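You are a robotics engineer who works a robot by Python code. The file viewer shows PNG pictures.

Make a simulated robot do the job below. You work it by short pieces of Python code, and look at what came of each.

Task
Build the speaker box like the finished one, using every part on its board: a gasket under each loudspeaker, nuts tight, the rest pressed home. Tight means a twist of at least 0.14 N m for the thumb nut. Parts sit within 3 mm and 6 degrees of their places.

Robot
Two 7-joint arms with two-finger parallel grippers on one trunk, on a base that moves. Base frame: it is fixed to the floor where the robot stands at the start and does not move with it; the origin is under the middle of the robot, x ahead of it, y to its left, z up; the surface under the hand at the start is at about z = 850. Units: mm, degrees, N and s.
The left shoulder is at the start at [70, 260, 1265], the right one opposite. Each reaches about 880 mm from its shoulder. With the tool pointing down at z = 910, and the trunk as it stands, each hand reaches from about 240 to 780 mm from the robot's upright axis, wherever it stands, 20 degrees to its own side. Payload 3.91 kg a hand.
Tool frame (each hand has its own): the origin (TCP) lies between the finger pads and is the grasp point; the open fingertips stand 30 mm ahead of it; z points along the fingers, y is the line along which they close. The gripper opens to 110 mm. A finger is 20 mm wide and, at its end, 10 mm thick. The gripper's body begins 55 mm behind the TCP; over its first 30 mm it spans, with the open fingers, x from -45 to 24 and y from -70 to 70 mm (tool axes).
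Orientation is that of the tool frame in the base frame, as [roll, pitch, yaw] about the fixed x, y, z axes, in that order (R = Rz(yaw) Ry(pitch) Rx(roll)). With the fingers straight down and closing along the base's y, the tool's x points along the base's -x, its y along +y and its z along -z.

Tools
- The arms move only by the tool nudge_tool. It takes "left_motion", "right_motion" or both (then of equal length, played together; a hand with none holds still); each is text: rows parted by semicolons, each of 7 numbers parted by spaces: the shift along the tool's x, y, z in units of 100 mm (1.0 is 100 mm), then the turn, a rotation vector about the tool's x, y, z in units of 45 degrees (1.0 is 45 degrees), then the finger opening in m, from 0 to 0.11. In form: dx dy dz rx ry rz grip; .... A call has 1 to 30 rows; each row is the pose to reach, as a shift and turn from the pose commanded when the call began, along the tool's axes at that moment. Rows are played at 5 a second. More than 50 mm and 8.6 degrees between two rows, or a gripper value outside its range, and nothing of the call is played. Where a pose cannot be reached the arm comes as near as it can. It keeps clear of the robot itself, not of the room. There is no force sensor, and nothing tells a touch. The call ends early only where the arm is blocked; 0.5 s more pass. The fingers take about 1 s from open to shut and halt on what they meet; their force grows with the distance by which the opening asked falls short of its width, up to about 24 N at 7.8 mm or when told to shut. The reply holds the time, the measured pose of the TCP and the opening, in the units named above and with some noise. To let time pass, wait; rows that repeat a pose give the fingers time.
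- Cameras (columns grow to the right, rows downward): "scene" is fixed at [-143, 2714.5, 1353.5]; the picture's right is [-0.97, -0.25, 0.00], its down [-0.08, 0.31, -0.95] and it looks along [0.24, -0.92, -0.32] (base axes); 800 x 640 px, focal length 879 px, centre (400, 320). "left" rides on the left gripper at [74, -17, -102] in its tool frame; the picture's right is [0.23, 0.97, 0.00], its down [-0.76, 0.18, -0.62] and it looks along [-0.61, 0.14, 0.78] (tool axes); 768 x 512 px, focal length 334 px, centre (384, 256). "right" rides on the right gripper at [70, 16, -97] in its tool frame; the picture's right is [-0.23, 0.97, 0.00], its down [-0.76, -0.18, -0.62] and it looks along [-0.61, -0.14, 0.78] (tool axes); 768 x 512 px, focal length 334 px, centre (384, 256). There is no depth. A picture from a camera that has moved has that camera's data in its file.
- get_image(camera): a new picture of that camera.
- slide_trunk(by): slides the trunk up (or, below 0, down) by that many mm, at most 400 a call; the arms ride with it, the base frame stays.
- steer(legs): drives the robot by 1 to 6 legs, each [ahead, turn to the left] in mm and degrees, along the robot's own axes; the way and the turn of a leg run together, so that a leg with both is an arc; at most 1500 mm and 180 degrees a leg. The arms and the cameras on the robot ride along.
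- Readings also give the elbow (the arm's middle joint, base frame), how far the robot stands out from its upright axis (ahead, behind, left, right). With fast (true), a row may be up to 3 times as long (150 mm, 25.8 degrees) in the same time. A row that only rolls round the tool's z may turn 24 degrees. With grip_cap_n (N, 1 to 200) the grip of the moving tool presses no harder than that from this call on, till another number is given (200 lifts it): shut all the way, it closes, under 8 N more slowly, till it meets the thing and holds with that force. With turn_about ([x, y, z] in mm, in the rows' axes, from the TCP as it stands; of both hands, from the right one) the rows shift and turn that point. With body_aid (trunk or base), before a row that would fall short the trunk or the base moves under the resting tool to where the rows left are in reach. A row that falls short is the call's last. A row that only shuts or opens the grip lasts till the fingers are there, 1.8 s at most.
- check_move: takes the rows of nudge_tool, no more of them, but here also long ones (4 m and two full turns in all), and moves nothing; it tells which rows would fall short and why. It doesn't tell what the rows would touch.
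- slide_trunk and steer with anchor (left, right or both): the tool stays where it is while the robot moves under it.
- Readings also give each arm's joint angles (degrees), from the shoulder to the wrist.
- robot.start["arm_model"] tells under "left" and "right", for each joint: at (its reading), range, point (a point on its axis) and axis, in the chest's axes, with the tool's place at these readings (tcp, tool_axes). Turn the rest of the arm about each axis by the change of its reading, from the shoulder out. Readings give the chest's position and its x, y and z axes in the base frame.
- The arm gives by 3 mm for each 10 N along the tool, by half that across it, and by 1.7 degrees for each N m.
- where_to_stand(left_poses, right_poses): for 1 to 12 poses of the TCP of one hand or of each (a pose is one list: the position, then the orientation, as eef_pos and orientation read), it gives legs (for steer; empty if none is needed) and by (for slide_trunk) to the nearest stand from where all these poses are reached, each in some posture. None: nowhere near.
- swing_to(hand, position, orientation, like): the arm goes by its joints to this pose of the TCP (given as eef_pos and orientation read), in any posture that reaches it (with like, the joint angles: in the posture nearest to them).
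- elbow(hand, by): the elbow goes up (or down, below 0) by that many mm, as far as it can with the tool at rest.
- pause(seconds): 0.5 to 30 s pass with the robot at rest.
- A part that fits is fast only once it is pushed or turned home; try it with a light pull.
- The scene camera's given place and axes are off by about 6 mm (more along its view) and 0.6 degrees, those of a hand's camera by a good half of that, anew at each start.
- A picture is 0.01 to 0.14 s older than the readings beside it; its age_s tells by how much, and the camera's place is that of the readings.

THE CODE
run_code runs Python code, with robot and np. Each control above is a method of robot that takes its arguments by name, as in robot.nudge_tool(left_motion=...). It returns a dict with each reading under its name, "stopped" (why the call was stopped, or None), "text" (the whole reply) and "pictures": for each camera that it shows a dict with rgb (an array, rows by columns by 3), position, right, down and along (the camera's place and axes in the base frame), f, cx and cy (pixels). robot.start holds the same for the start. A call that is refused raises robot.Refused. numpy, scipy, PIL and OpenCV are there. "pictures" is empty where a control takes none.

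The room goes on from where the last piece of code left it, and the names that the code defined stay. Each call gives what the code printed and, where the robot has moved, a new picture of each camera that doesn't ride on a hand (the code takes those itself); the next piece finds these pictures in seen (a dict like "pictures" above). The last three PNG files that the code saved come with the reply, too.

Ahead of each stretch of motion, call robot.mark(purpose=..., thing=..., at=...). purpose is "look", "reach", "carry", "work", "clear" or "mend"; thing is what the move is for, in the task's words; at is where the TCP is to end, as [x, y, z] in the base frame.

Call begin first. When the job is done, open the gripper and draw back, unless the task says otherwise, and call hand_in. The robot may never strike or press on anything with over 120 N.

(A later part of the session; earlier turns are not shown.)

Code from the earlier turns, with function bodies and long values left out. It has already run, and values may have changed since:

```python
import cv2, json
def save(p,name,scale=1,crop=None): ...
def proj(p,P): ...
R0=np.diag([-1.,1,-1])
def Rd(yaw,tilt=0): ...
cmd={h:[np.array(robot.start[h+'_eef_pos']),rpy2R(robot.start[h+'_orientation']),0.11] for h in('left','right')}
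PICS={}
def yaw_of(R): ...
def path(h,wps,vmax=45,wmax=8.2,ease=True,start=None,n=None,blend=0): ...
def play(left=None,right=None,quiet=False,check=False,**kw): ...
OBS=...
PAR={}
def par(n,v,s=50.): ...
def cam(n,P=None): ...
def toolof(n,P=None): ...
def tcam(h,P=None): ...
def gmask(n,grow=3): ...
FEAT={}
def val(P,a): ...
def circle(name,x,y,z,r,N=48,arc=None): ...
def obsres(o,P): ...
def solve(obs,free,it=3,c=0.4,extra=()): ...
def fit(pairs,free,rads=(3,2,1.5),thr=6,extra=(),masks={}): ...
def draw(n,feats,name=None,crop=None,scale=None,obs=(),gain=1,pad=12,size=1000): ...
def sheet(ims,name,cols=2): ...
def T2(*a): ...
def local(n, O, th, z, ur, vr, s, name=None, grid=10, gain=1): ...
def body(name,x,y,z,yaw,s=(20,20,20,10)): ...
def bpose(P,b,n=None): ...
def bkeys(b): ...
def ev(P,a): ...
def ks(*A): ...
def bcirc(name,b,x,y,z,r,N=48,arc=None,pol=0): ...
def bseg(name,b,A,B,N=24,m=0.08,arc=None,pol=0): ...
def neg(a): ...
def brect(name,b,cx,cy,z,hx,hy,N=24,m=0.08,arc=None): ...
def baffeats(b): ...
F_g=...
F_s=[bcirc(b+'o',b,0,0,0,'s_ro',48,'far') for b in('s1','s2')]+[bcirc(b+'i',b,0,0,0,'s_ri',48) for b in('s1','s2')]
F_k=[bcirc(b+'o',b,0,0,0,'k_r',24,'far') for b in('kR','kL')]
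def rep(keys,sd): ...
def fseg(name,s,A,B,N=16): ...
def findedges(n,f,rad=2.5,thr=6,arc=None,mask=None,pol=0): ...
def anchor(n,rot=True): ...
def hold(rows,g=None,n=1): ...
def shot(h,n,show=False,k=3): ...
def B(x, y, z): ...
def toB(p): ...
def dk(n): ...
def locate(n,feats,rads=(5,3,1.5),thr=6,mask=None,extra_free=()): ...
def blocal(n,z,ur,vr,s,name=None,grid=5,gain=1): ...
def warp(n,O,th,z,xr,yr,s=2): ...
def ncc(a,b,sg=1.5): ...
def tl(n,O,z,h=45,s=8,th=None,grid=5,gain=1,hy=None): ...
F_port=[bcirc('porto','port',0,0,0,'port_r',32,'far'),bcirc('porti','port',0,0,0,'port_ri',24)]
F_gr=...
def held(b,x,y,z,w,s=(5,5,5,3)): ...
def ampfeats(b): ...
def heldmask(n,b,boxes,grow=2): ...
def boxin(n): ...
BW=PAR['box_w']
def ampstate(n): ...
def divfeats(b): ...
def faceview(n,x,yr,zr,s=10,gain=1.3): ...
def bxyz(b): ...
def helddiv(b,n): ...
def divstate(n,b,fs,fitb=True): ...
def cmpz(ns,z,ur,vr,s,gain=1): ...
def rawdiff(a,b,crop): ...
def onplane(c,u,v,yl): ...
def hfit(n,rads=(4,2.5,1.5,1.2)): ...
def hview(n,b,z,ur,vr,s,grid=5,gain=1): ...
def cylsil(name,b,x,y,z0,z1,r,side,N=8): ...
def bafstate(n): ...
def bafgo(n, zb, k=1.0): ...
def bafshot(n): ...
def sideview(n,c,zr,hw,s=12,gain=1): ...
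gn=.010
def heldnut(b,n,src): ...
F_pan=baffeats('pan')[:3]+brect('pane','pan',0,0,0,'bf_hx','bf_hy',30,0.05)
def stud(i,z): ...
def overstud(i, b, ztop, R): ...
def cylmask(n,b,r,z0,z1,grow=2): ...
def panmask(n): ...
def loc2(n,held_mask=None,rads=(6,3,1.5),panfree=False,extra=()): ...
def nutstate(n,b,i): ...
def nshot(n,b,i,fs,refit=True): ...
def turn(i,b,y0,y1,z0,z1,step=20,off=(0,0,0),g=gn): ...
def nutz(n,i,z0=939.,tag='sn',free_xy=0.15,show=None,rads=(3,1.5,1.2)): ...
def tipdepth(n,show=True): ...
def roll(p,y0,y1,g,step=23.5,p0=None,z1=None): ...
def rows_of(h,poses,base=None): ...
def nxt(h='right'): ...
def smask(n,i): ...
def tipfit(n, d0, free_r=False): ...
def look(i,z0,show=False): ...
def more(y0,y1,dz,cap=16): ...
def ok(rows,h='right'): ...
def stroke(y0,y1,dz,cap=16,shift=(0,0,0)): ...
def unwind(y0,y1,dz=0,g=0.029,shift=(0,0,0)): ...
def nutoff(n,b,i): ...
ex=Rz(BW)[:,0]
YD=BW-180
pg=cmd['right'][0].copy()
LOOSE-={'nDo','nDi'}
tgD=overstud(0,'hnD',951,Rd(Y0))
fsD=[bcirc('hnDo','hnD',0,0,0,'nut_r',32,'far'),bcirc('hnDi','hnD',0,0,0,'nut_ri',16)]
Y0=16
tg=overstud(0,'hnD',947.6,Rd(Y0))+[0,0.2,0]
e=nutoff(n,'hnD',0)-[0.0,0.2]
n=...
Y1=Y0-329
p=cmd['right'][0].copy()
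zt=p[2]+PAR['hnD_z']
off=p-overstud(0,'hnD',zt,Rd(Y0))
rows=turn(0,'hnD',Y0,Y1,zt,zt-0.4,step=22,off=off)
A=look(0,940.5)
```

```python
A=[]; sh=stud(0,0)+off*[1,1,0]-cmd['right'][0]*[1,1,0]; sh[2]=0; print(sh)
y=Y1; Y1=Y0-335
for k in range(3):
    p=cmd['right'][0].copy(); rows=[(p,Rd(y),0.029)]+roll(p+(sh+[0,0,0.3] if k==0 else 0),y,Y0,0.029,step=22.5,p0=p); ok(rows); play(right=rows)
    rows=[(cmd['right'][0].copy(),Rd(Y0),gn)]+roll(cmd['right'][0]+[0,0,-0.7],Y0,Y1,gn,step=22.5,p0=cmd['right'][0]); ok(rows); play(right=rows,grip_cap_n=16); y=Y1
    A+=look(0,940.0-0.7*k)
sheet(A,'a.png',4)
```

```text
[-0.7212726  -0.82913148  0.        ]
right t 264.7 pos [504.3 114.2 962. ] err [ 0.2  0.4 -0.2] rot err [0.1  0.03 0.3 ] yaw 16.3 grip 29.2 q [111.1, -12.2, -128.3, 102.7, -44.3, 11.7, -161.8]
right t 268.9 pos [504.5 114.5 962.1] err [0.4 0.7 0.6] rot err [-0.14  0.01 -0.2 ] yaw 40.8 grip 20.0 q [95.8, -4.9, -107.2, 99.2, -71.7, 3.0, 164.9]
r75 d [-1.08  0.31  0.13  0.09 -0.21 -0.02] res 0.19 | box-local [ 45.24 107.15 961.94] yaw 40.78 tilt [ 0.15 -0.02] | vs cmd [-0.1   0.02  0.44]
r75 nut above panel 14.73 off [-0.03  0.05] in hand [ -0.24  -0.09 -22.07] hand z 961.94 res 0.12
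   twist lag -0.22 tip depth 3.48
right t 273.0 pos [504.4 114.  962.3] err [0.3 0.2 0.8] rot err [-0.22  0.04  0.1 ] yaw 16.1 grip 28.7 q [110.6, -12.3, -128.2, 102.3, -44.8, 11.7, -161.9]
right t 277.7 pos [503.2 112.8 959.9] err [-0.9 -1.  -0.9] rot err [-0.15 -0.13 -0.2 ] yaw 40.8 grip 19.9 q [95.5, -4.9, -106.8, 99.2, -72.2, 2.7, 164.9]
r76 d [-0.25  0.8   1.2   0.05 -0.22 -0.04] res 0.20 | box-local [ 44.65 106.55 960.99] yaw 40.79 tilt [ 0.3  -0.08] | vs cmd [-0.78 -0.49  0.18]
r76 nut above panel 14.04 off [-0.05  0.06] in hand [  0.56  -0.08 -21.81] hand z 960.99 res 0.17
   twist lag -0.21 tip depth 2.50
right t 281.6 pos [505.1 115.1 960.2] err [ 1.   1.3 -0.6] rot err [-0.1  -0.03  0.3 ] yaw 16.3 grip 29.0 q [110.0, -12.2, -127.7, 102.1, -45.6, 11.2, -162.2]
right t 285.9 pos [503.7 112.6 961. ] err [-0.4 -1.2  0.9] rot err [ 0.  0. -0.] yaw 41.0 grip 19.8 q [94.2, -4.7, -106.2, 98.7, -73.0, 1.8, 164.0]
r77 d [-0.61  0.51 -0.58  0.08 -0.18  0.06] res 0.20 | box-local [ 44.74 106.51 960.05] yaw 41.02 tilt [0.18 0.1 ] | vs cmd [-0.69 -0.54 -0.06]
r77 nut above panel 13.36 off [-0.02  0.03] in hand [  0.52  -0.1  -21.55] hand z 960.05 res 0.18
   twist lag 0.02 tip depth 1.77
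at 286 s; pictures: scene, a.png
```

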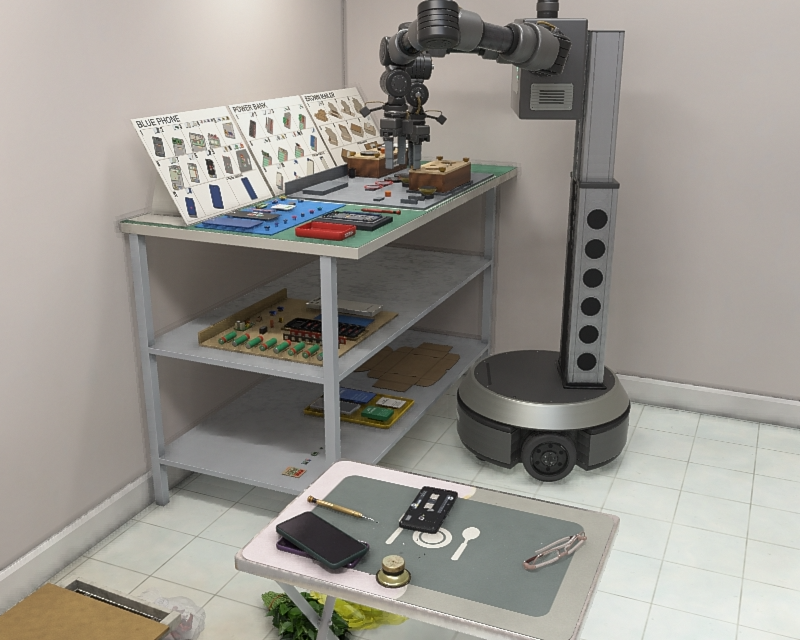

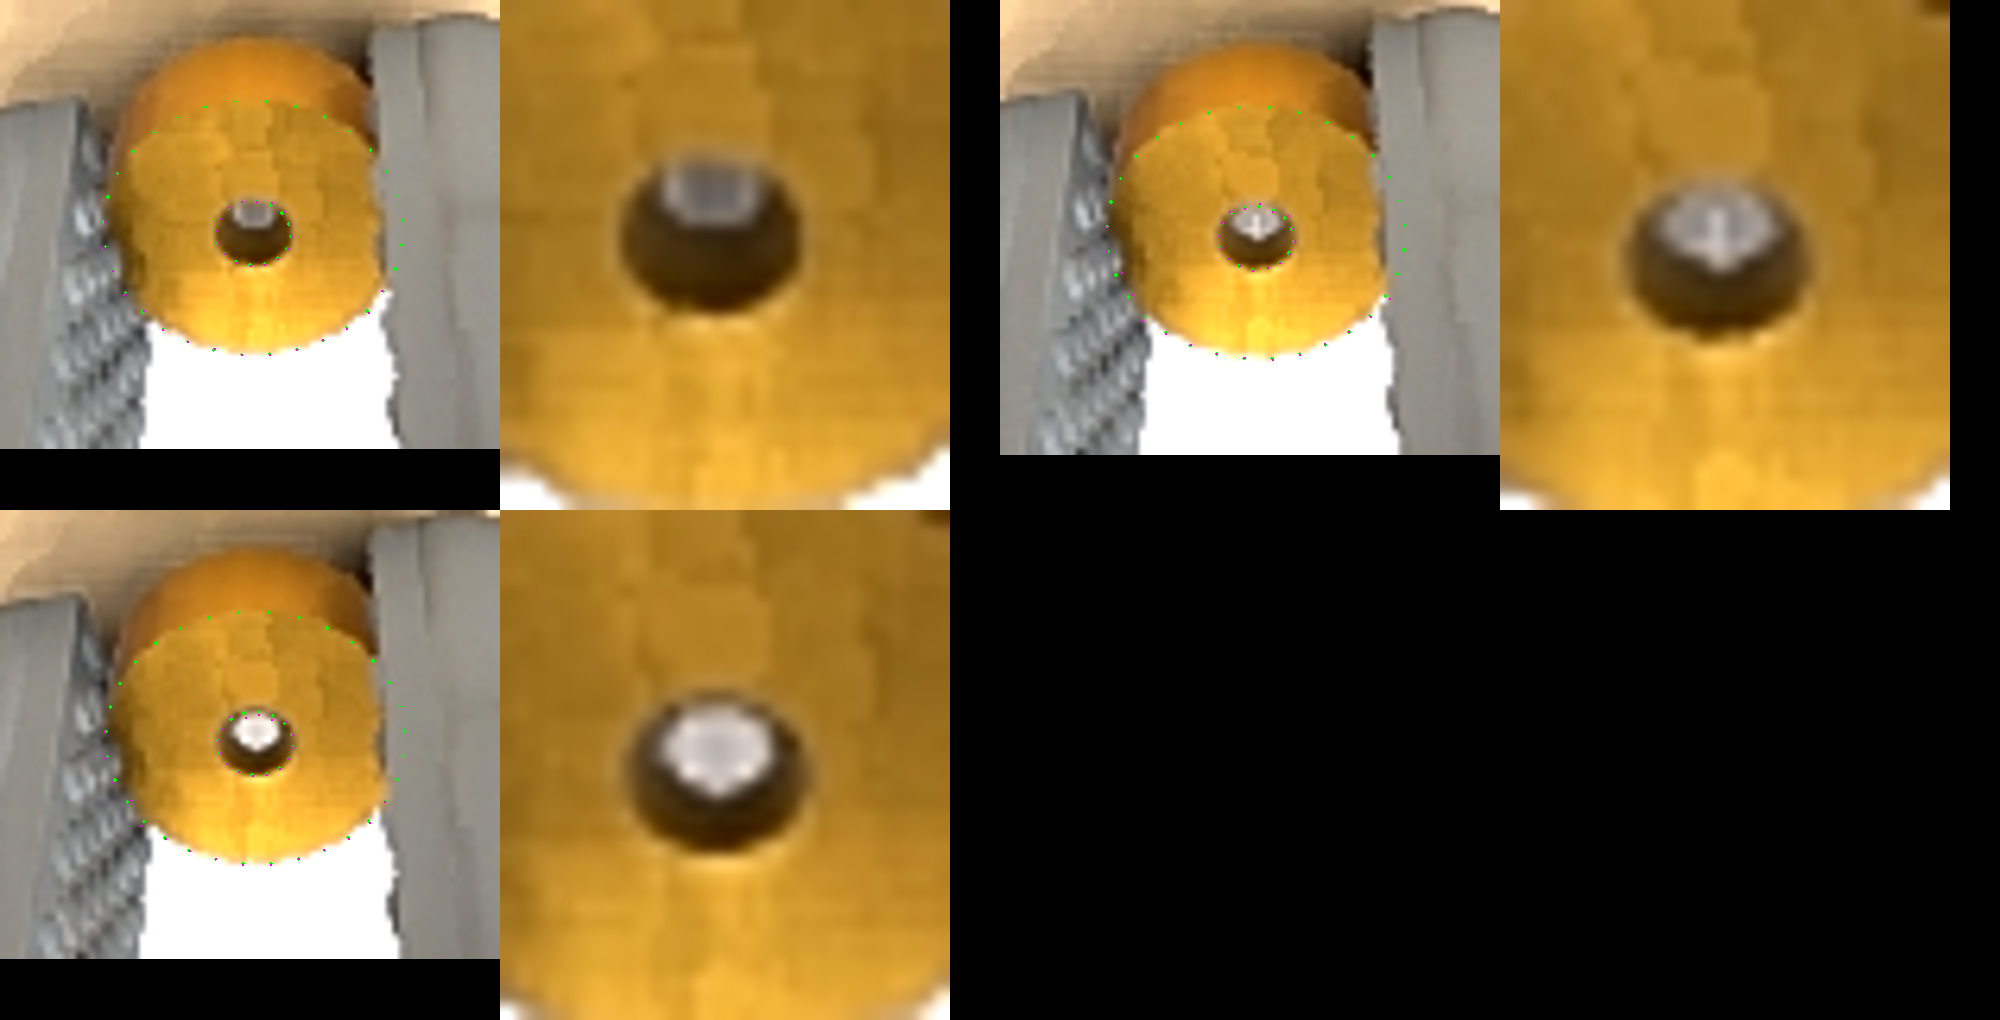

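```python
p=cmd['right'][0].copy(); rows=[(p,Rd(Y1),0.029)]+roll(p+[0.3,0.3,0.3],Y1,Y0,0.029,step=22.5,p0=p); ok(rows); play(right=rows)
r=stroke(Y0,Y0-220,0.3)
r=more(Y0-220,Y0-242,0)
r=more(Y0-242,Y0-308,0)
A=look(0,938.2)
r=more(Y0-308,Y0-330,0); Y1=Y0-330
A+=look(0,938.2)
sheet(A,'a.png',4)
```

```text
right t 289.9 pos [504.  114.3 961. ] err [-0.4  0.2  0.6] rot err [-0.03  0.1   0.2 ] yaw 16.2 grip 29.1 q [110.1, -12.0, -127.5, 102.2, -45.7, 11.3, -162.2]
right t 293.2 pos [506.5 113.6 960.1] err [ 2.1 -0.5 -0. ] rot err [-0.04 -0.09 -0.1 ] yaw 155.9 grip 21.2 q [96.3, -5.2, -108.7, 99.3, -69.9, 3.0, 50.0]
right t 294.1 pos [506.8 113.5 959.9] err [ 2.4 -0.6 -0.2] rot err [-0.21  0.36  0.1 ] yaw 134.1 grip 20.0 q [97.5, -5.5, -109.8, 99.3, -68.6, 4.5, 72.2]
right t 295.4 pos [506.1 113.2 959.7] err [ 1.7 -0.9 -0.4] rot err [-0.09  0.04  0.4 ] yaw 68.4 grip 21.4 q [97.0, -5.4, -109.5, 99.6, -69.0, 3.5, 138.1]
r78 d [-2.16  0.24 -0.03  0.1  -0.2  -0.09] res 0.18 | box-local [ 44.93 106.24 959.45] yaw 68.30 tilt [0.2 0.1] | vs cmd [-0.84 -1.14 -0.66]
r78 nut above panel 13.28 off [-0.06  0.04] in hand [  0.64  -0.04 -21.03] hand z 959.45 res 0.15
   twist lag 0.30 tip depth 1.60
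right t 296.0 pos [506.  113.3 959.9] err [ 1.6 -0.8 -0.2] rot err [0.14 0.   0.  ] yaw 46.0 grip 20.7 q [94.9, -4.7, -106.6, 99.1, -72.4, 2.1, 159.5]
r79 d [-2.15  0.6   0.22  0.21 -0.45  0.58] res 0.35 | box-local [ 45.01 106.37 959.47] yaw 46.57 tilt [0.46 0.27] | vs cmd [-0.75 -1.03 -0.63]
r79 nut above panel 13.36 off [ 0.02 -0.03] in hand [  0.35   0.11 -20.98] hand z 959.47 res 0.17
   twist lag 0.57 tip depth 1.56
at 296 s; pictures: scene, a.png
```

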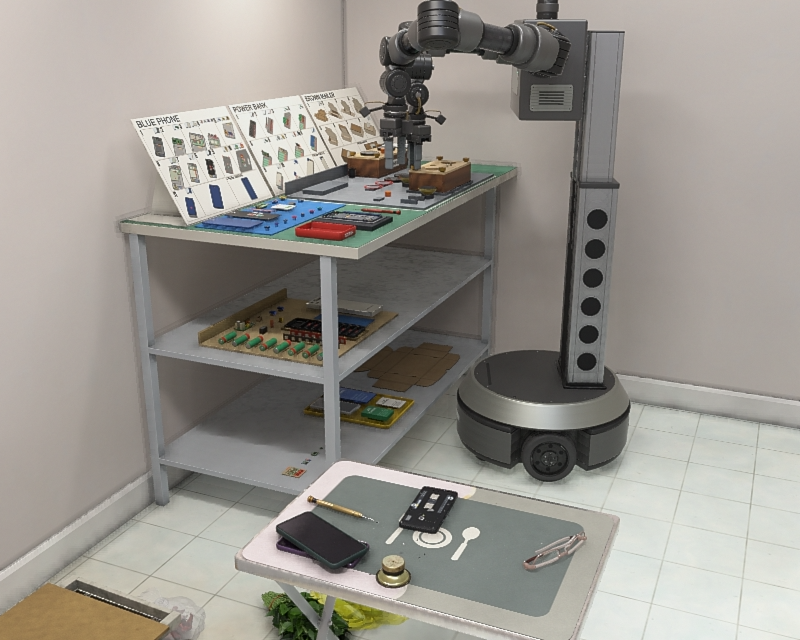

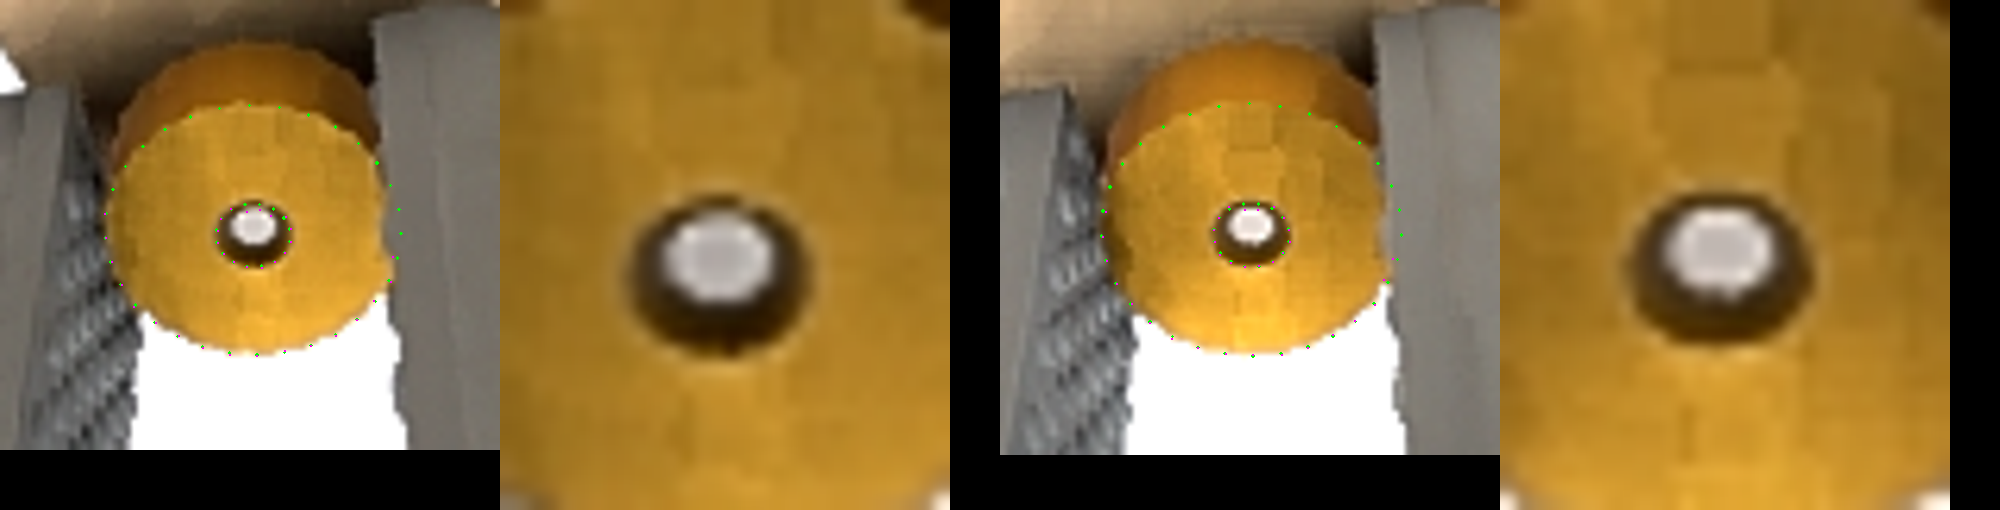

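```python
print(F_g,F_s,F_gr,F_k,F_port)
for b in['g1','g2','s1','s2','grR','grL','kR','kL','port']: print(b,np.round(toB(bxyz(b)),2))
print([(k,round(PAR[k],2)) for k in PAR if k.startswith(('g_','gas','s_','sp_','spk','gr_','k_','knob','sh','pan_r','hole'))])
print([k for k in PAR if not k[0] in 'rl' or not k[1].isdigit()])
ims=[draw(n_,F_g,gain=1.0,size=750) for n_ in('r15','r17')]
sheet(ims,'a.png')
```

```text
['g1o', 'g2o', 'g1i', 'g2i'] ['s1o', 's2o', 's1i', 's2i'] ['grRo', 'grLo', 'grRb', 'grLb'] ['kRo', 'kLo'] ['porto', 'porti']
g1 [180.23 114.84 865.84]
g2 [179.34  37.32 865.76]
s1 [-28.76 183.1  888.02]
s2 [101.49  26.03 887.92]
grR [ 180.08 -122.33  865.65]
grL [180.14 -42.23 865.64]
kR [ 162.24 -272.72  870.48]
kL [ 90.21 205.   871.01]
port [333.91 -45.54 890.  ]
[('g_ro', np.float64(28.92)), ('g_ri', np.float64(25.08)), ('s_ro', np.float64(29.02)), ('s_ri', np.float64(24.8)), ('gr_r', np.float64(31.96)), ('k_r', np.float64(9.82)), ('gr_ri', 30.8), ('gr_h', np.float64(8.49))]
['left_m0', 'left_m1', 'left_m2', 'left_m3', 'left_m4', 'left_m5', 'left_m6', 'right_m0', 'right_m1', 'right_m2', 'right_m3', 'right_m4', 'right_m5', 'right_m6', 'box_x', 'box_y', 'box_z', 'box_w', 'box_hx', 'box_hy', 'box_ix', 'box_iy', 'baf_x', 'baf_y', 'baf_z', 'baf_w', 'bf_sy', 'bf_sr', 'bf_px', 'bf_pr', 'bf_kx', 'bf_ky', 'bf_kr', 'bf_cx', 'bf_cy', 'bf_cr', 'nut_r', 'nut_ri', 'nA_x', 'nA_y', 'nA_z', 'nA_w', 'nB_x', 'nB_y', 'nB_z', 'nB_w', 'nC_x', 'nC_y', 'nC_z', 'nC_w', 'nD_x', 'nD_y', 'nD_z', 'nD_w', 'g_ro', 'g_ri', 'g1_x', 'g1_y', 'g1_z', 'g1_w', 'g2_x', 'g2_y', 'g2_z', 'g2_w', 's_ro', 's_ri', 's1_x', 's1_y', 's1_z', 's1_w', 's2_x', 's2_y', 's2_z', 's2_w', 'gr_r', 'grR_x', 'grR_y', 'grR_z', 'grR_w', 'grL_x', 'grL_y', 'grL_z', 'grL_w', 'k_r', 'kR_x', 'kR_y', 'kR_z', 'kR_w', 'kL_x',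 'kL_y', 'kL_z', 'kL_w', 'f_xn', 'f_xf', 'f_dy', 'w_hx', 'w_hy', 'wR_x', 'wR_y', 'wR_z', 'wR_w', 'wL_x', 'wL_y', 'wL_z', 'wL_w', 'hwR_x', 'hwR_y', 'hwR_z', 'hwR_w', 'hwL_x', 'hwL_y', 'hwL_z', 'hwL_w', 'bt_x', 'bt_hx', 'bt_hy', 'bt_z', 'am_x', 'am_hx', 'am_hy', 'am_z', 'wf_y', 'wf_hx', 'wf_hy', 'brd_x', 'brd_y', 'brd_z', 'brd_w', 'brd_L', 'nut_h', 'nut_rb', 'bat_x', 'bat_y', 'bat_z', 'bat_w', 'bat_hx', 'bat_hy', 'bat_h', 'port_x', 'port_y', 'port_z', 'port_w', 'port_r', 'port_ri', 'gr_ri', 'gr_h', 'hb_x', 'hb_y', 'hb_z', 'hb_w', 'amp_x', 'amp_y', 'amp_z', 'amp_w', 'a_hx', 'a_hy', 'a_pz', 'a_sz', 'a_py', 'a_ph', 'a_sr', 'st_x', 'st_y', 'st_z', 'st_r', 'ha_x', 'ha_y', 'ha_z', 'ha_w', 'd_hx', 'd_hy', 'd_h', 'd1_x', 'd1_y', 'd1_z', 'd1_w', 'd2_x', 'd2_y', 'd2_z', 'd2_w', 'hd1_x', 'hd1_y', 'hd1_z', 'hd1_w', 'hd1_ry', 'hd1_rx', 'hd2_x', 'hd2_y', 'hd2_z', 'hd2_w', 'hd2_ry', 'hd2_rx', 'hf_x', 'hf_y', 'hf_z', 'hf_w', 'hf_rx', 'hf_ry', 'st0_x', 'st0_y', 'st1_x', 'st1_y', 'st2_x', 'st2_y', 'st3_x', 'st3_y', 'bf_hx', 'bf_hy', 'fin_x', 'fin_y', 'fin_z', 'fin_w', 'fn_z', 'fk_z', 'fg_z', 'fp_z', 'fg_b', 'hnB_x', 'hnB_y', 'hnB_z', 'hnB_w', 'pan_x', 'pan_y', 'pan_z', 'pan_w', 'sn_x', 'sn_y', 'sn_z', 'sn_w', 'tip_r', 'tip_d', 'hnA_x', 'hnA_y', 'hnA_z', 'hnA_w', 'hnC_x', 'hnC_y', 'hnC_z', 'hnC_w', 'hnD_x', 'hnD_y', 'hnD_z', 'hnD_w']
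at 296 s; pictures: a.png
```

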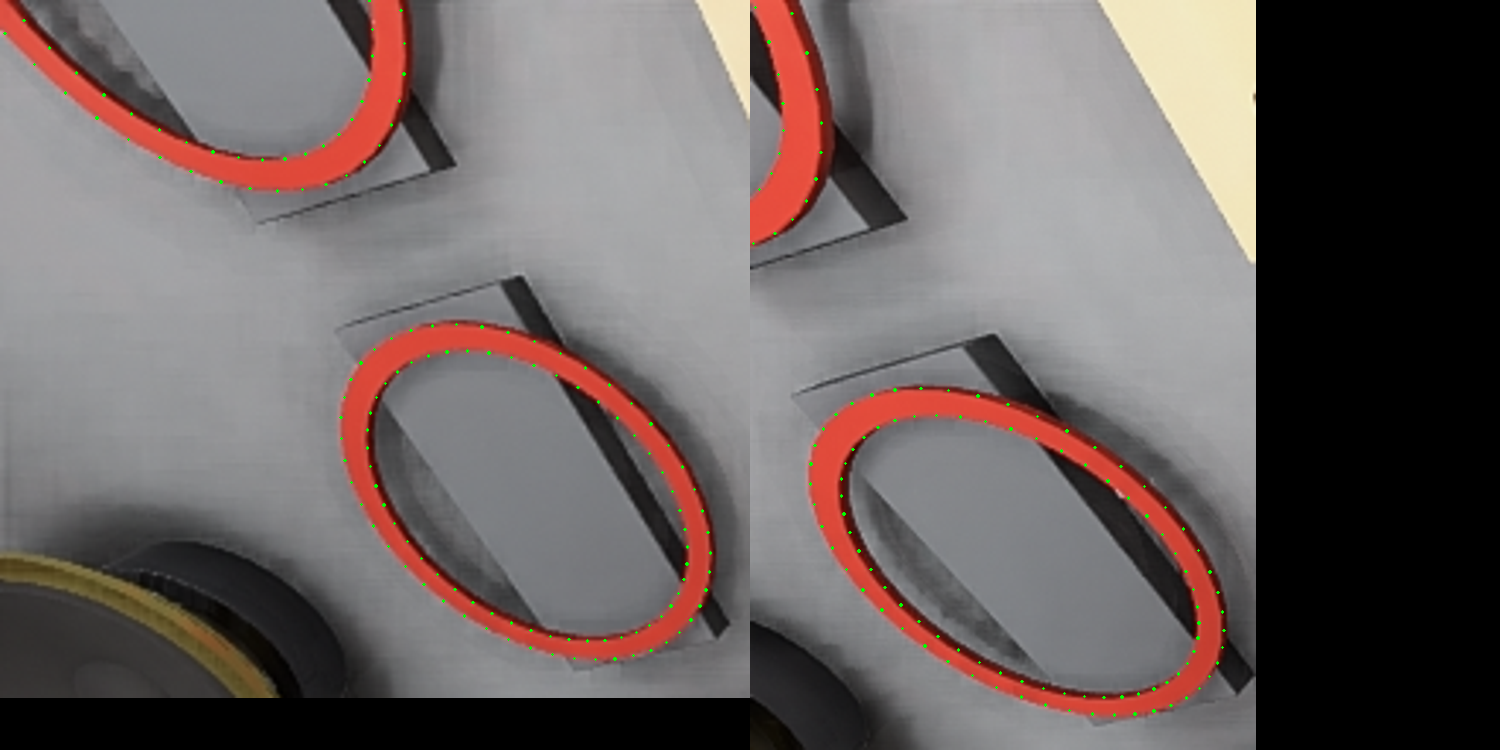

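```python
anchor('r78',rot=False); cmd['right'][0]=toolof('r79')[0].copy()
p0=cmd['right'][0].copy(); YG=BW-270
gG=bxyz('g1').copy(); gG[2]=894.3
rows=[(p0,Rd(Y1),0.032)]
rows+=path('right',[(p0+[0,0,22],Rd(Y1+6),0.040),(p0+(gG-p0)*[0.45,0.45,0]+[0,0,22],Rd(Y1+20),0.070),(gG+[-6,0,42],Rd(YG-3),0.070),(gG,Rd(YG),0.070)],vmax=26,blend=0.8,start=rows[0])
for p,R,g in rows: print(np.round(toB(p),0),round(yaw_of(R)),round(g,3),end='; ')
ok(rows)
robot.mark(purpose='reach',thing='gasket (left)',at=gG.tolist())
r=play(right=rows)
n=nxt(); shot('right',n,show=True); loc2(n); p,R=toolof(n); print('g1 in hand',(R@R0).T@(bxyz('g1')-p))
```

```text
anchor right [-0.84 -1.14 -0.66] [ 0.07 -0.21 22.3 ]
[ 45. 106. 959.] 46 0.032; [ 45. 106. 971.] 49 0.036; [ 60. 107. 981.] 55 0.047; [ 84. 109. 981.] 61 0.059; [107. 110. 978.] 66 0.07; [128. 111. 967.] 70 0.07; [148. 113. 954.] 74 0.07; [166. 114. 939.] 77 0.07; [176. 114. 919.] 80 0.07; [179. 115. 903.] 81 0.07; [180. 115. 894.] 82 0.07; right t 298.9 pos [639.8 103.3 895.6] err [1.2 1.7 1.3] rot err [-0.11 -0.08 -0.05] yaw 81.5 grip 69.7 q [91.9, -6.1, -122.4, 68.8, -59.9, 13.0, 98.3]
Traceback (most recent call last):
  File "code130", line 10, in <module>
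    n=nxt(); shot('right',n,show=True); loc2(n); p,R=toolof(n); print('g1 in hand',(R@R0).T@(bxyz('g1')-p))
                                        ~~~~^^^
  File "code75", line 15, in loc2
    print(n,'d',np.round([PAR[k] for k in dk(n)],2),'res %.2f'%np.median(np.abs(np.concatenate([o['r'] for o in obs]))),'| box-local',np.round(toB(p),2),'yaw %.2f'%yaw_of(R),'tilt',np.round(np.degrees(R[:2,2]),2),'| vs cmd',np.round(p-PICS[n]['cmd'][0],2))
                                                                                ~~~~~~~~~~~~~~^^^^^^^^^^^^^^^^^^^^^^^
ValueError: need at least one array to concatenate
at 299 s; pictures: scene, r80.png
```

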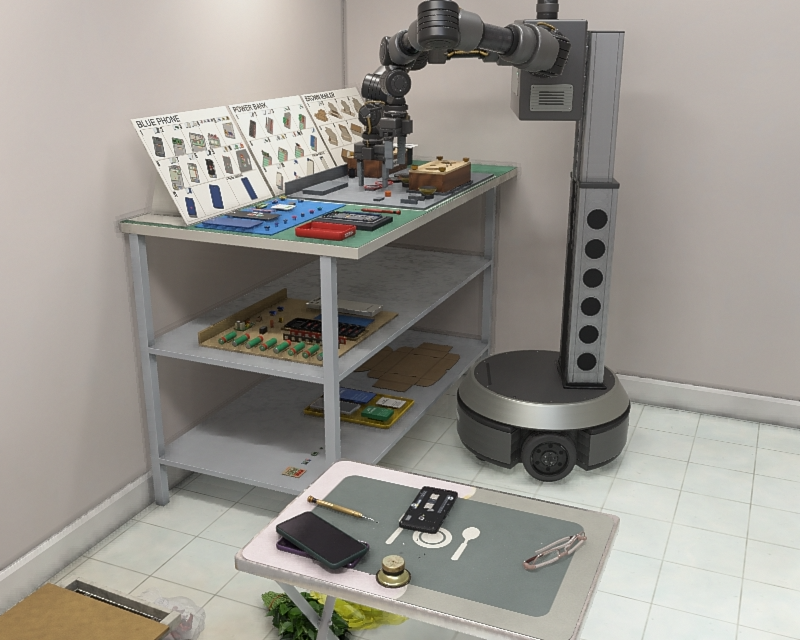

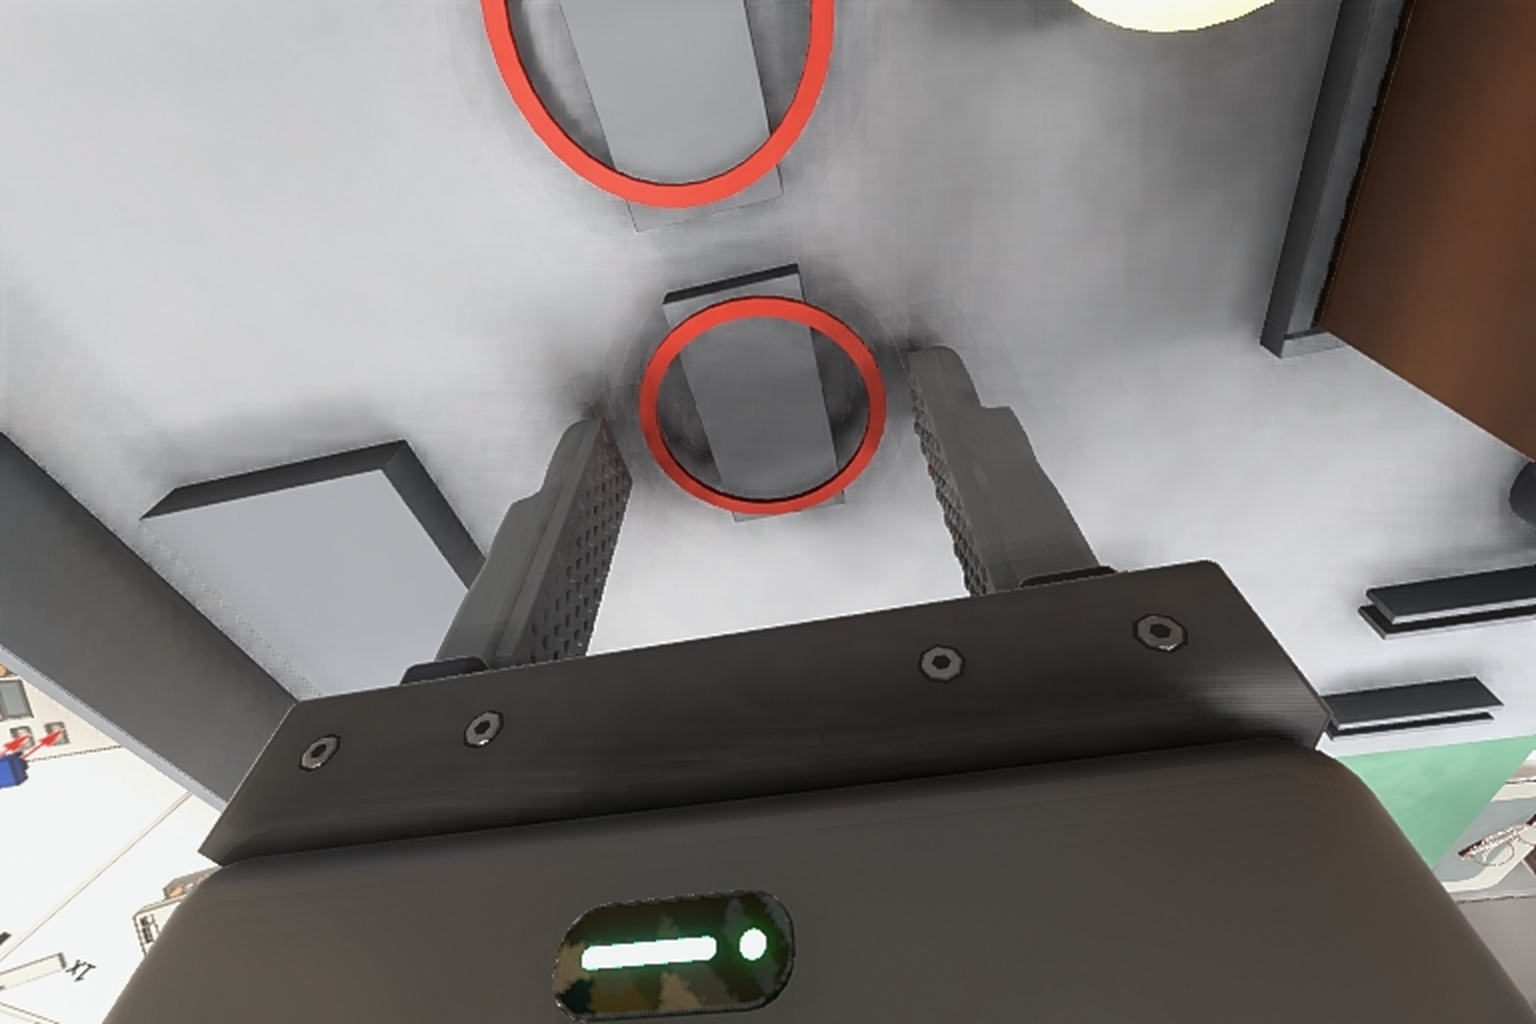

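```python
obs=locate(n,F_g+['s2o'],rads=(6,3,1.5)); p,R=toolof(n); print('g1 in hand',(R@R0).T@(bxyz('g1')-p))
draw(n,['g1o','g1i'],'a.png',obs=obs,size=1100,pad=25)
```

```text
r80 d [-0.43 -0.86  0.49  0.07 -0.01 -0.02] sd [0.05 0.04 0.1  0.06 0.08 0.03] res 0.09 | box-local [180.77 115.39 896.3 ] yaw 89.98 tilt [ 0.06 -0.08] | vs cmd [0.62 0.47 2.  ]
g1 in hand [ -0.51884062   0.58509574 -30.45186764]
at 299 s; pictures: a.png
```

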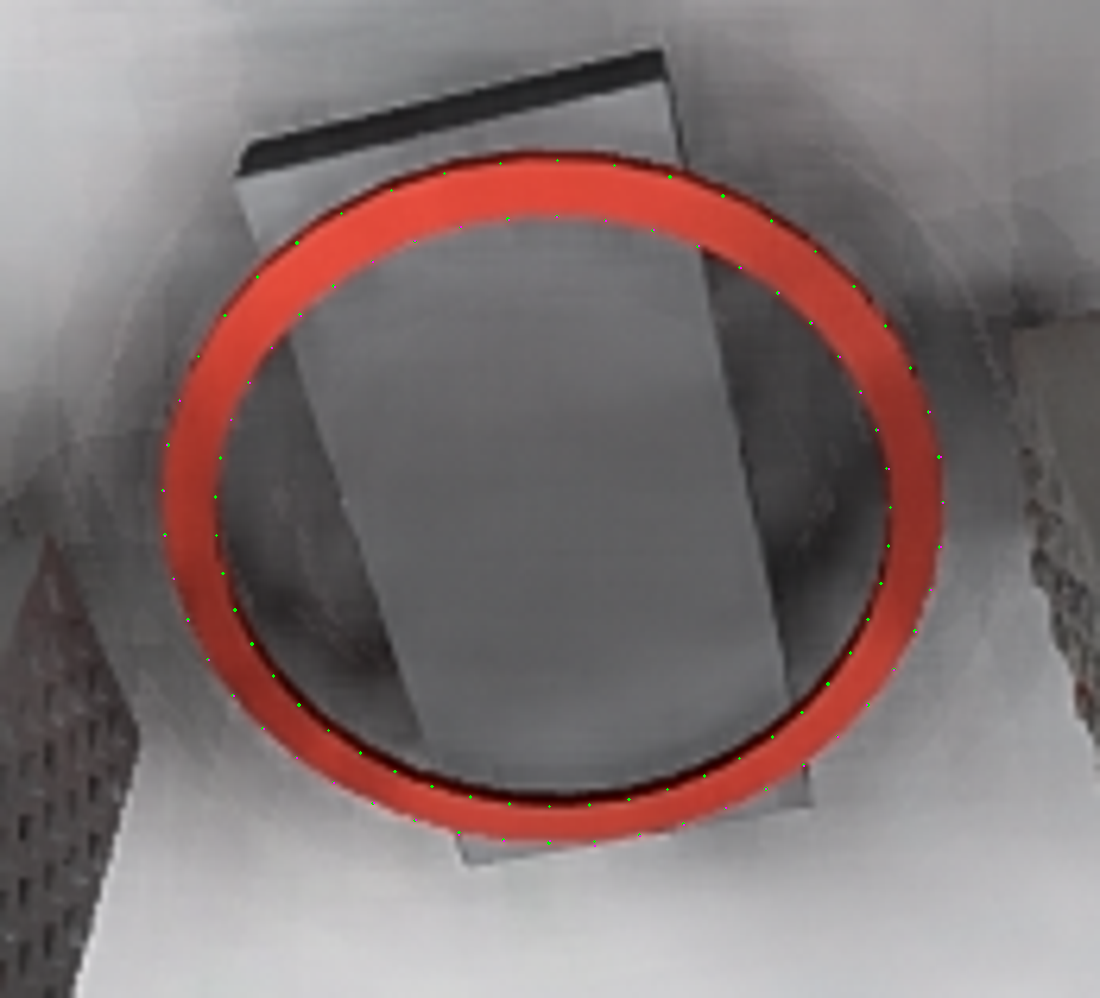

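```python
def panmask(n):
    o,R=bpose(PAR,'pan',n); c=cam(n); g=np.array([[x,y,z] for x in np.linspace(-58,58,13) for y in np.linspace(-120,120,25) for z in(-66,-33,0)],float)
    X=o+g@R.T; X=X[(X-c['position'])@c['along']>12]; m=np.zeros((512,768),np.uint8)
    if len(X)>3: cv2.fillConvexPoly(m,cv2.convexHull(np.round(proj(c,X)).astype(np.int32)),1)
    return cv2.dilate(m,np.ones((5,5),np.uint8))>0
anchor(n)
pg=bxyz('g1')+[0,0,27.2]
r=play(right=[(pg,Rd(YG),0.066),(pg,Rd(YG),0.063),(pg,Rd(YG),0.052)],grip_cap_n=9)
n=nxt(); shot('right',n); obs=locate(n,['g2o','g2i','s2o'],rads=(4,2,1.5))
def heldring(b,n,src,ro,ri,N=48,rads=(3,1.5,1.2),tilt=False,arc=None):
    p,R=toolof(n); v=(R@R0).T@(bxyz(src)-p); held(b,v[0],v[1],v[2],0,s=(2,2,2,1))
    if tilt: par(b+'_rx',0,1); par(b+'_ry',0,3)
    fs=[bcirc(b+'o',b,0,0,0,ro,N,arc)]+([bcirc(b+'i',b,0,0,0,ri,N)] if ri else [])
    print('prior',np.round(v,2)); return refit(b,n,fs,rads)
def refit(b,n,fs,rads=(3,1.5,1.2),thr=5):
    keys=[k for k in bkeys(b) if not k.endswith('_w')]
    o4,sd=fit([(n,f) for f in fs],keys,rads=rads,thr=thr); print('   res %.2f n=%d '%(np.median(np.abs(np.concatenate([o['r'] for o in o4]))),sum(len(o['r']) for o in o4)),end=''); rep(PAR,sd); OBS[n]=o4; return fs
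OBS={}
fsG=heldring('hg1',n,'g1','g_ro','g_ri',tilt=True)
draw(n,fsG,'a.png',obs=OBS[n],size=1100,pad=25)
```

```text
anchor right [0.62 0.47 2.  ] [-0.08 -0.06 -0.02]
right t 300.6 pos [638.4 102.  893.9] err [-0.2  0.4  0.9] rot err [-0.2   0.03 -0.05] yaw 81.5 grip 57.5 q [91.5, -6.2, -122.5, 68.5, -59.9, 12.8, 98.2]
r81 d [-0.62 -0.03 -1.13  0.04  0.    0.02] sd [0.07 0.07 0.2  0.08 0.09 0.05] res 0.10 | box-local [179.78 114.93 892.27] yaw 89.99 tilt [-0.03 -0.09] | vs cmd [-0.43  0.16 -0.78]
prior [ -0.05  -0.46 -26.42]
   res 0.08 n=81 hg1_x -0.06(0.11), hg1_y -0.02(0.05), hg1_z -25.50(0.22), hg1_rx -0.72(0.19), hg1_ry 0.19(0.23)
at 301 s; pictures: scene, a.png
```

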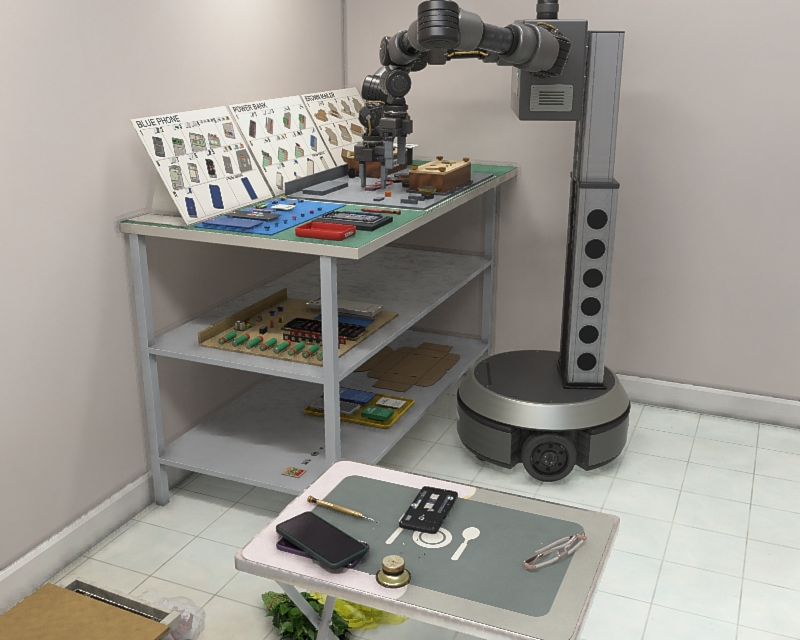

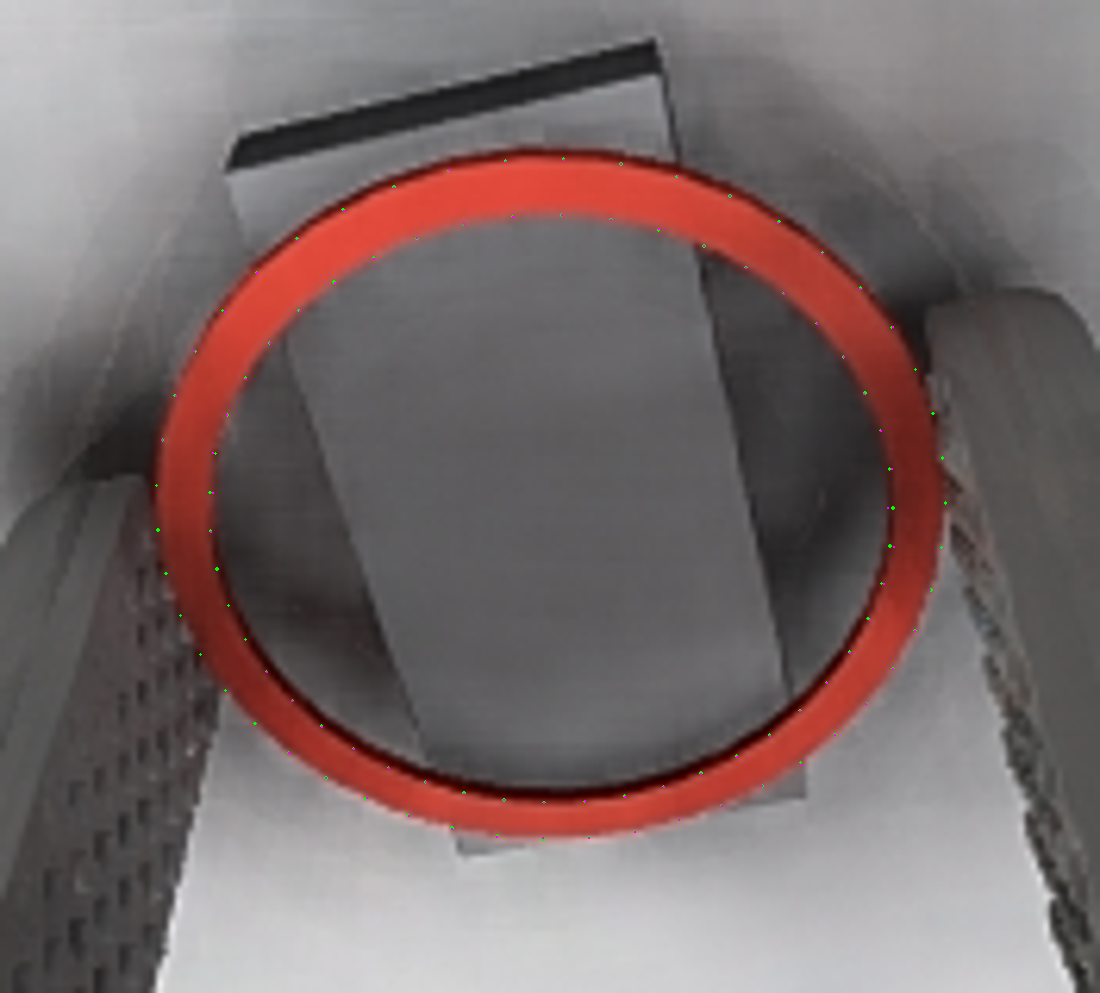

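```python
LOOSE-={'g1o','g1i'}
def PN(x,y,z):
    o,R=bpose(PAR,'pan'); p=o+R@[x,y,0]; p[2]=z; return p
def toP(p):
    o,R=bpose(PAR,'pan'); return R.T@(np.asarray(p)-o)
print([(k,round(PAR[k],2)) for k in PAR if k.startswith('bf_')])
for f in('pan_s1','pan_s2','pan_p'): print(f,np.round(toP(FEAT[f]['fn'](PAR,n)[0].mean(0)),2))
def over(b,xy,ztop,R): return PN(xy[0],xy[1],ztop)-R@R0@np.array([PAR[b+'_x'],PAR[b+'_y'],PAR[b+'_z']])
def hstate(n,b,xy,dz=0):
    o,R=bpose(PAR,b,n); e=toP(o+R@[0,0,dz]); print('   %s off'%b,np.round(e[:2]-xy,2),'top above panel %.2f'%(o[2]-PAR['pan_z']),'tilt',np.round(np.degrees(R[:2,2]),2)); return (o+R@[0,0,dz]-PN(xy[0],xy[1],0))[:2]
HL=np.array([0,PAR['bf_sy']]); HR=-HL
pg=cmd['right'][0].copy(); g_=0.052
tg=over('hg1',HL,936.5,Rd(YG))
rows=path('right',[(pg+[0,0,45],Rd(YG),g_),(pg+(tg-pg)*[0.2,0.2,0]+[0,0,92],Rd(YG),g_),(tg+[14,2,24],Rd(YG),g_),(tg,Rd(YG),g_)],vmax=26,blend=0.8)
for p,R,g in rows: print(np.round(toB(p),0),end='; ')
ok(rows)
robot.mark(purpose='carry',thing='gasket (left)',at=(tg-[0,0,5]).tolist())
r=play(right=rows)
n=nxt(); shot('right',n,show=True)
```

```text
[('bf_sy', np.float64(67.94)), ('bf_sr', np.float64(25.13)), ('bf_px', np.float64(25.95)), ('bf_pr', np.float64(10.76)), ('bf_kx', np.float64(-27.01)), ('bf_ky', np.float64(15.94)), ('bf_kr', np.float64(3.93)), ('bf_cx', np.float64(44.9)), ('bf_cy', np.float64(107.03)), ('bf_cr', np.float64(2.75)), ('bf_hx', np.float64(57.91)), ('bf_hy', np.float64(120.08))]
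pan_s1 [-0.   67.94  0.  ]
pan_s2 [ -0.   -67.94   0.  ]
pan_p [25.95  0.   -0.  ]
[180. 115. 906.]; [179. 114. 930.]; [169. 112. 952.]; [154. 108. 972.]; [135. 103. 983.]; [111.  97. 985.]; [ 86.  91. 985.]; [ 62.  84. 986.]; [ 37.  78. 986.]; [ 16.  72. 980.]; [  5.  69. 970.]; [  1.  68. 962.]; right t 303.6 pos [453.1  81.7 961.5] err [-0.9  0.  -0.5] rot err [-0.08  0.11 -0.05] yaw 81.5 grip 57.5 q [98.8, -4.4, -109.7, 113.8, -67.8, 0.1, 137.2]
at 304 s; pictures: scene, r82.png
```

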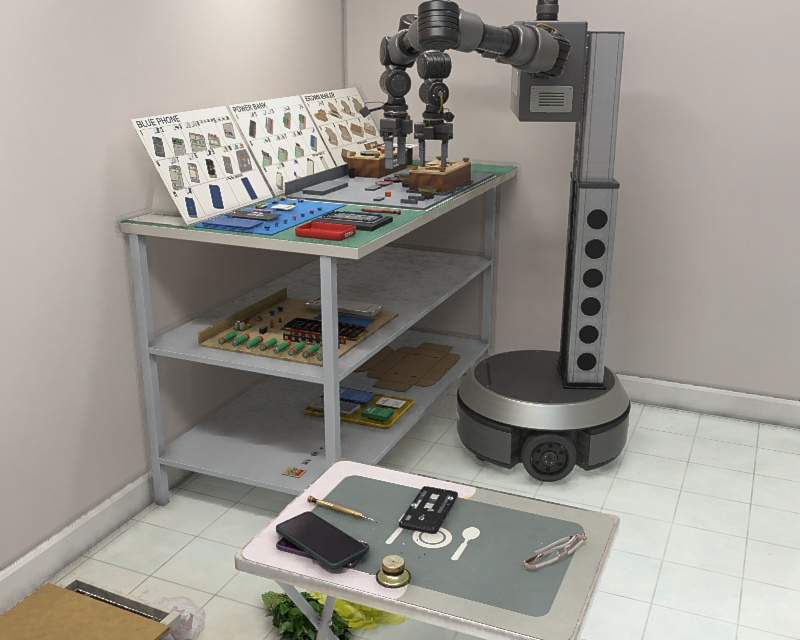

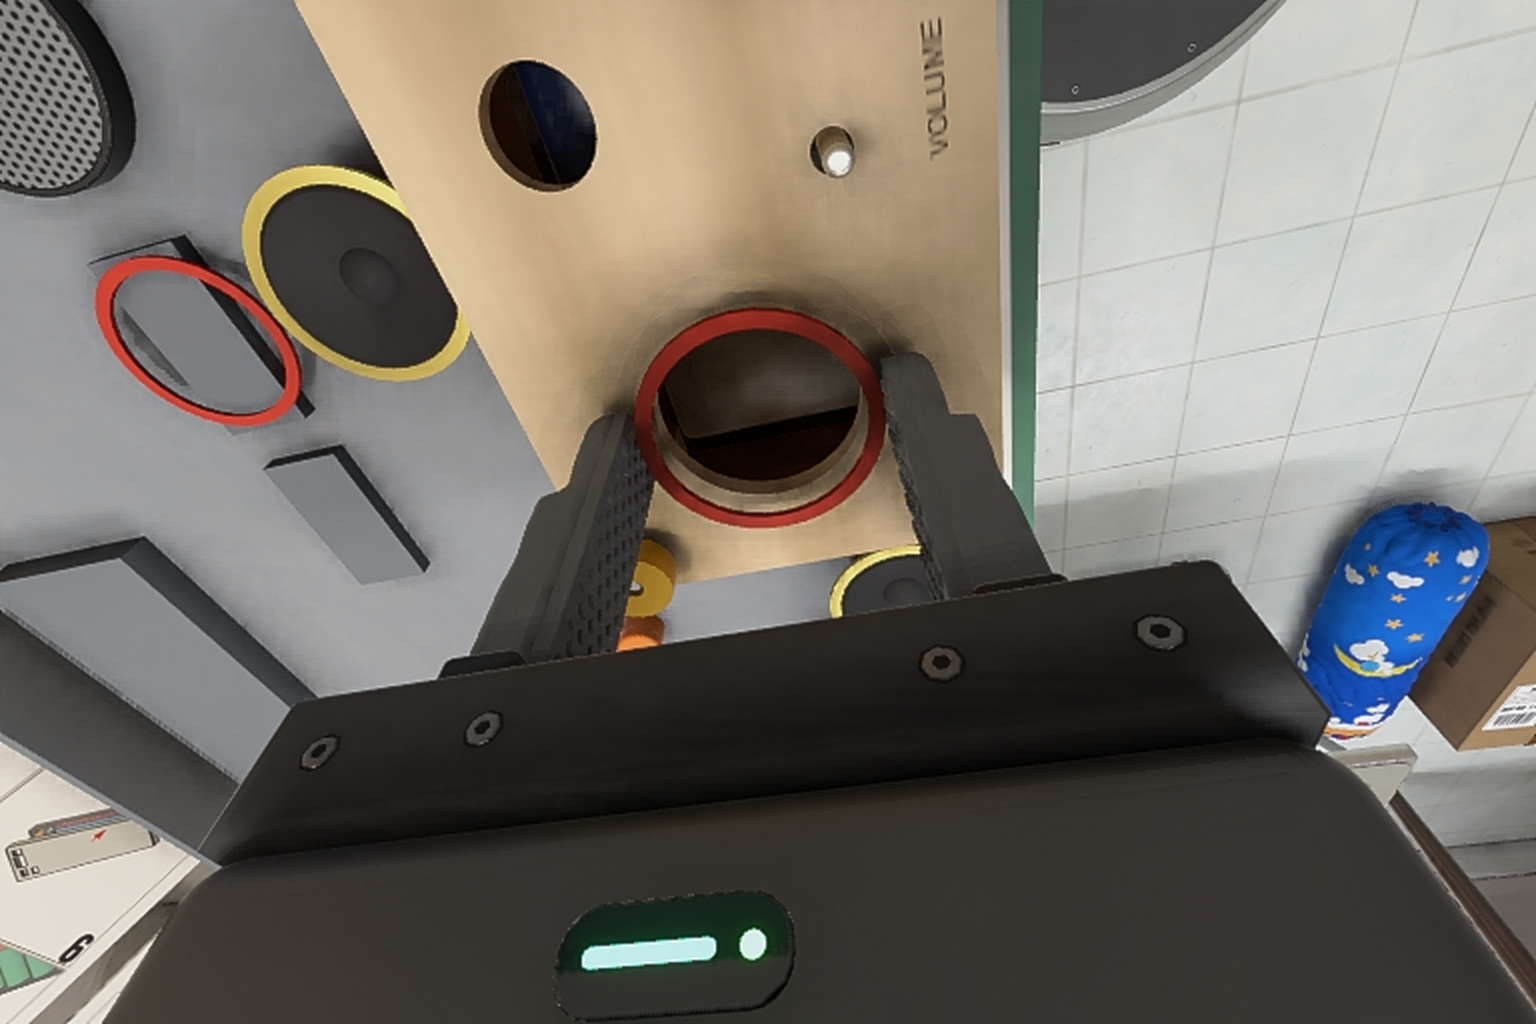

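```python
def ringmask(n,b,ro,ri,th,grow=2):
    o,R=bpose(PAR,b,n); t=np.linspace(0,6.283,48); c=cam(n); m=cylmask(n,b,ro,-th,0,grow)
    inn=np.ones((512,768),np.uint8)
    for z in(0,-th):
        a=np.zeros((512,768),np.uint8); cv2.fillConvexPoly(a,np.round(proj(c,o+np.stack([ri*np.cos(t),ri*np.sin(t),0*t+z],1)@R.T)).astype(np.int32),1); inn&=a
    inn=cv2.erode(inn,np.ones((2*grow+1,2*grow+1),np.uint8))>0
    return m&~inn
obs=loc2(n,ringmask(n,'hg1',29,25,1.8)); refit('hg1',n,fsG); e=hstate(n,'hg1',HL)
draw(n,F_pan+fsG+['g2o','s2o','s1o'],'a.png',obs=obs,crop=(0,0,560,340),scale=2.6)
```

```text
r82 d [-1.18  0.34 -0.05  0.11 -0.12  0.04] res 0.18 | box-local [ -0.25  67.52 961.06] yaw 81.48 tilt [-0.02  0.06] | vs cmd [-0.89 -0.37 -0.94]
   res 0.13 n=81 hg1_x 0.09(0.14), hg1_y -0.10(0.06), hg1_z -25.79(0.26), hg1_rx -0.70(0.22), hg1_ry -0.06(0.27)
   hg1 off [-0.76 -0.32] top above panel 10.13 tilt [-0.69 -0.01]
at 304 s; pictures: a.png
```

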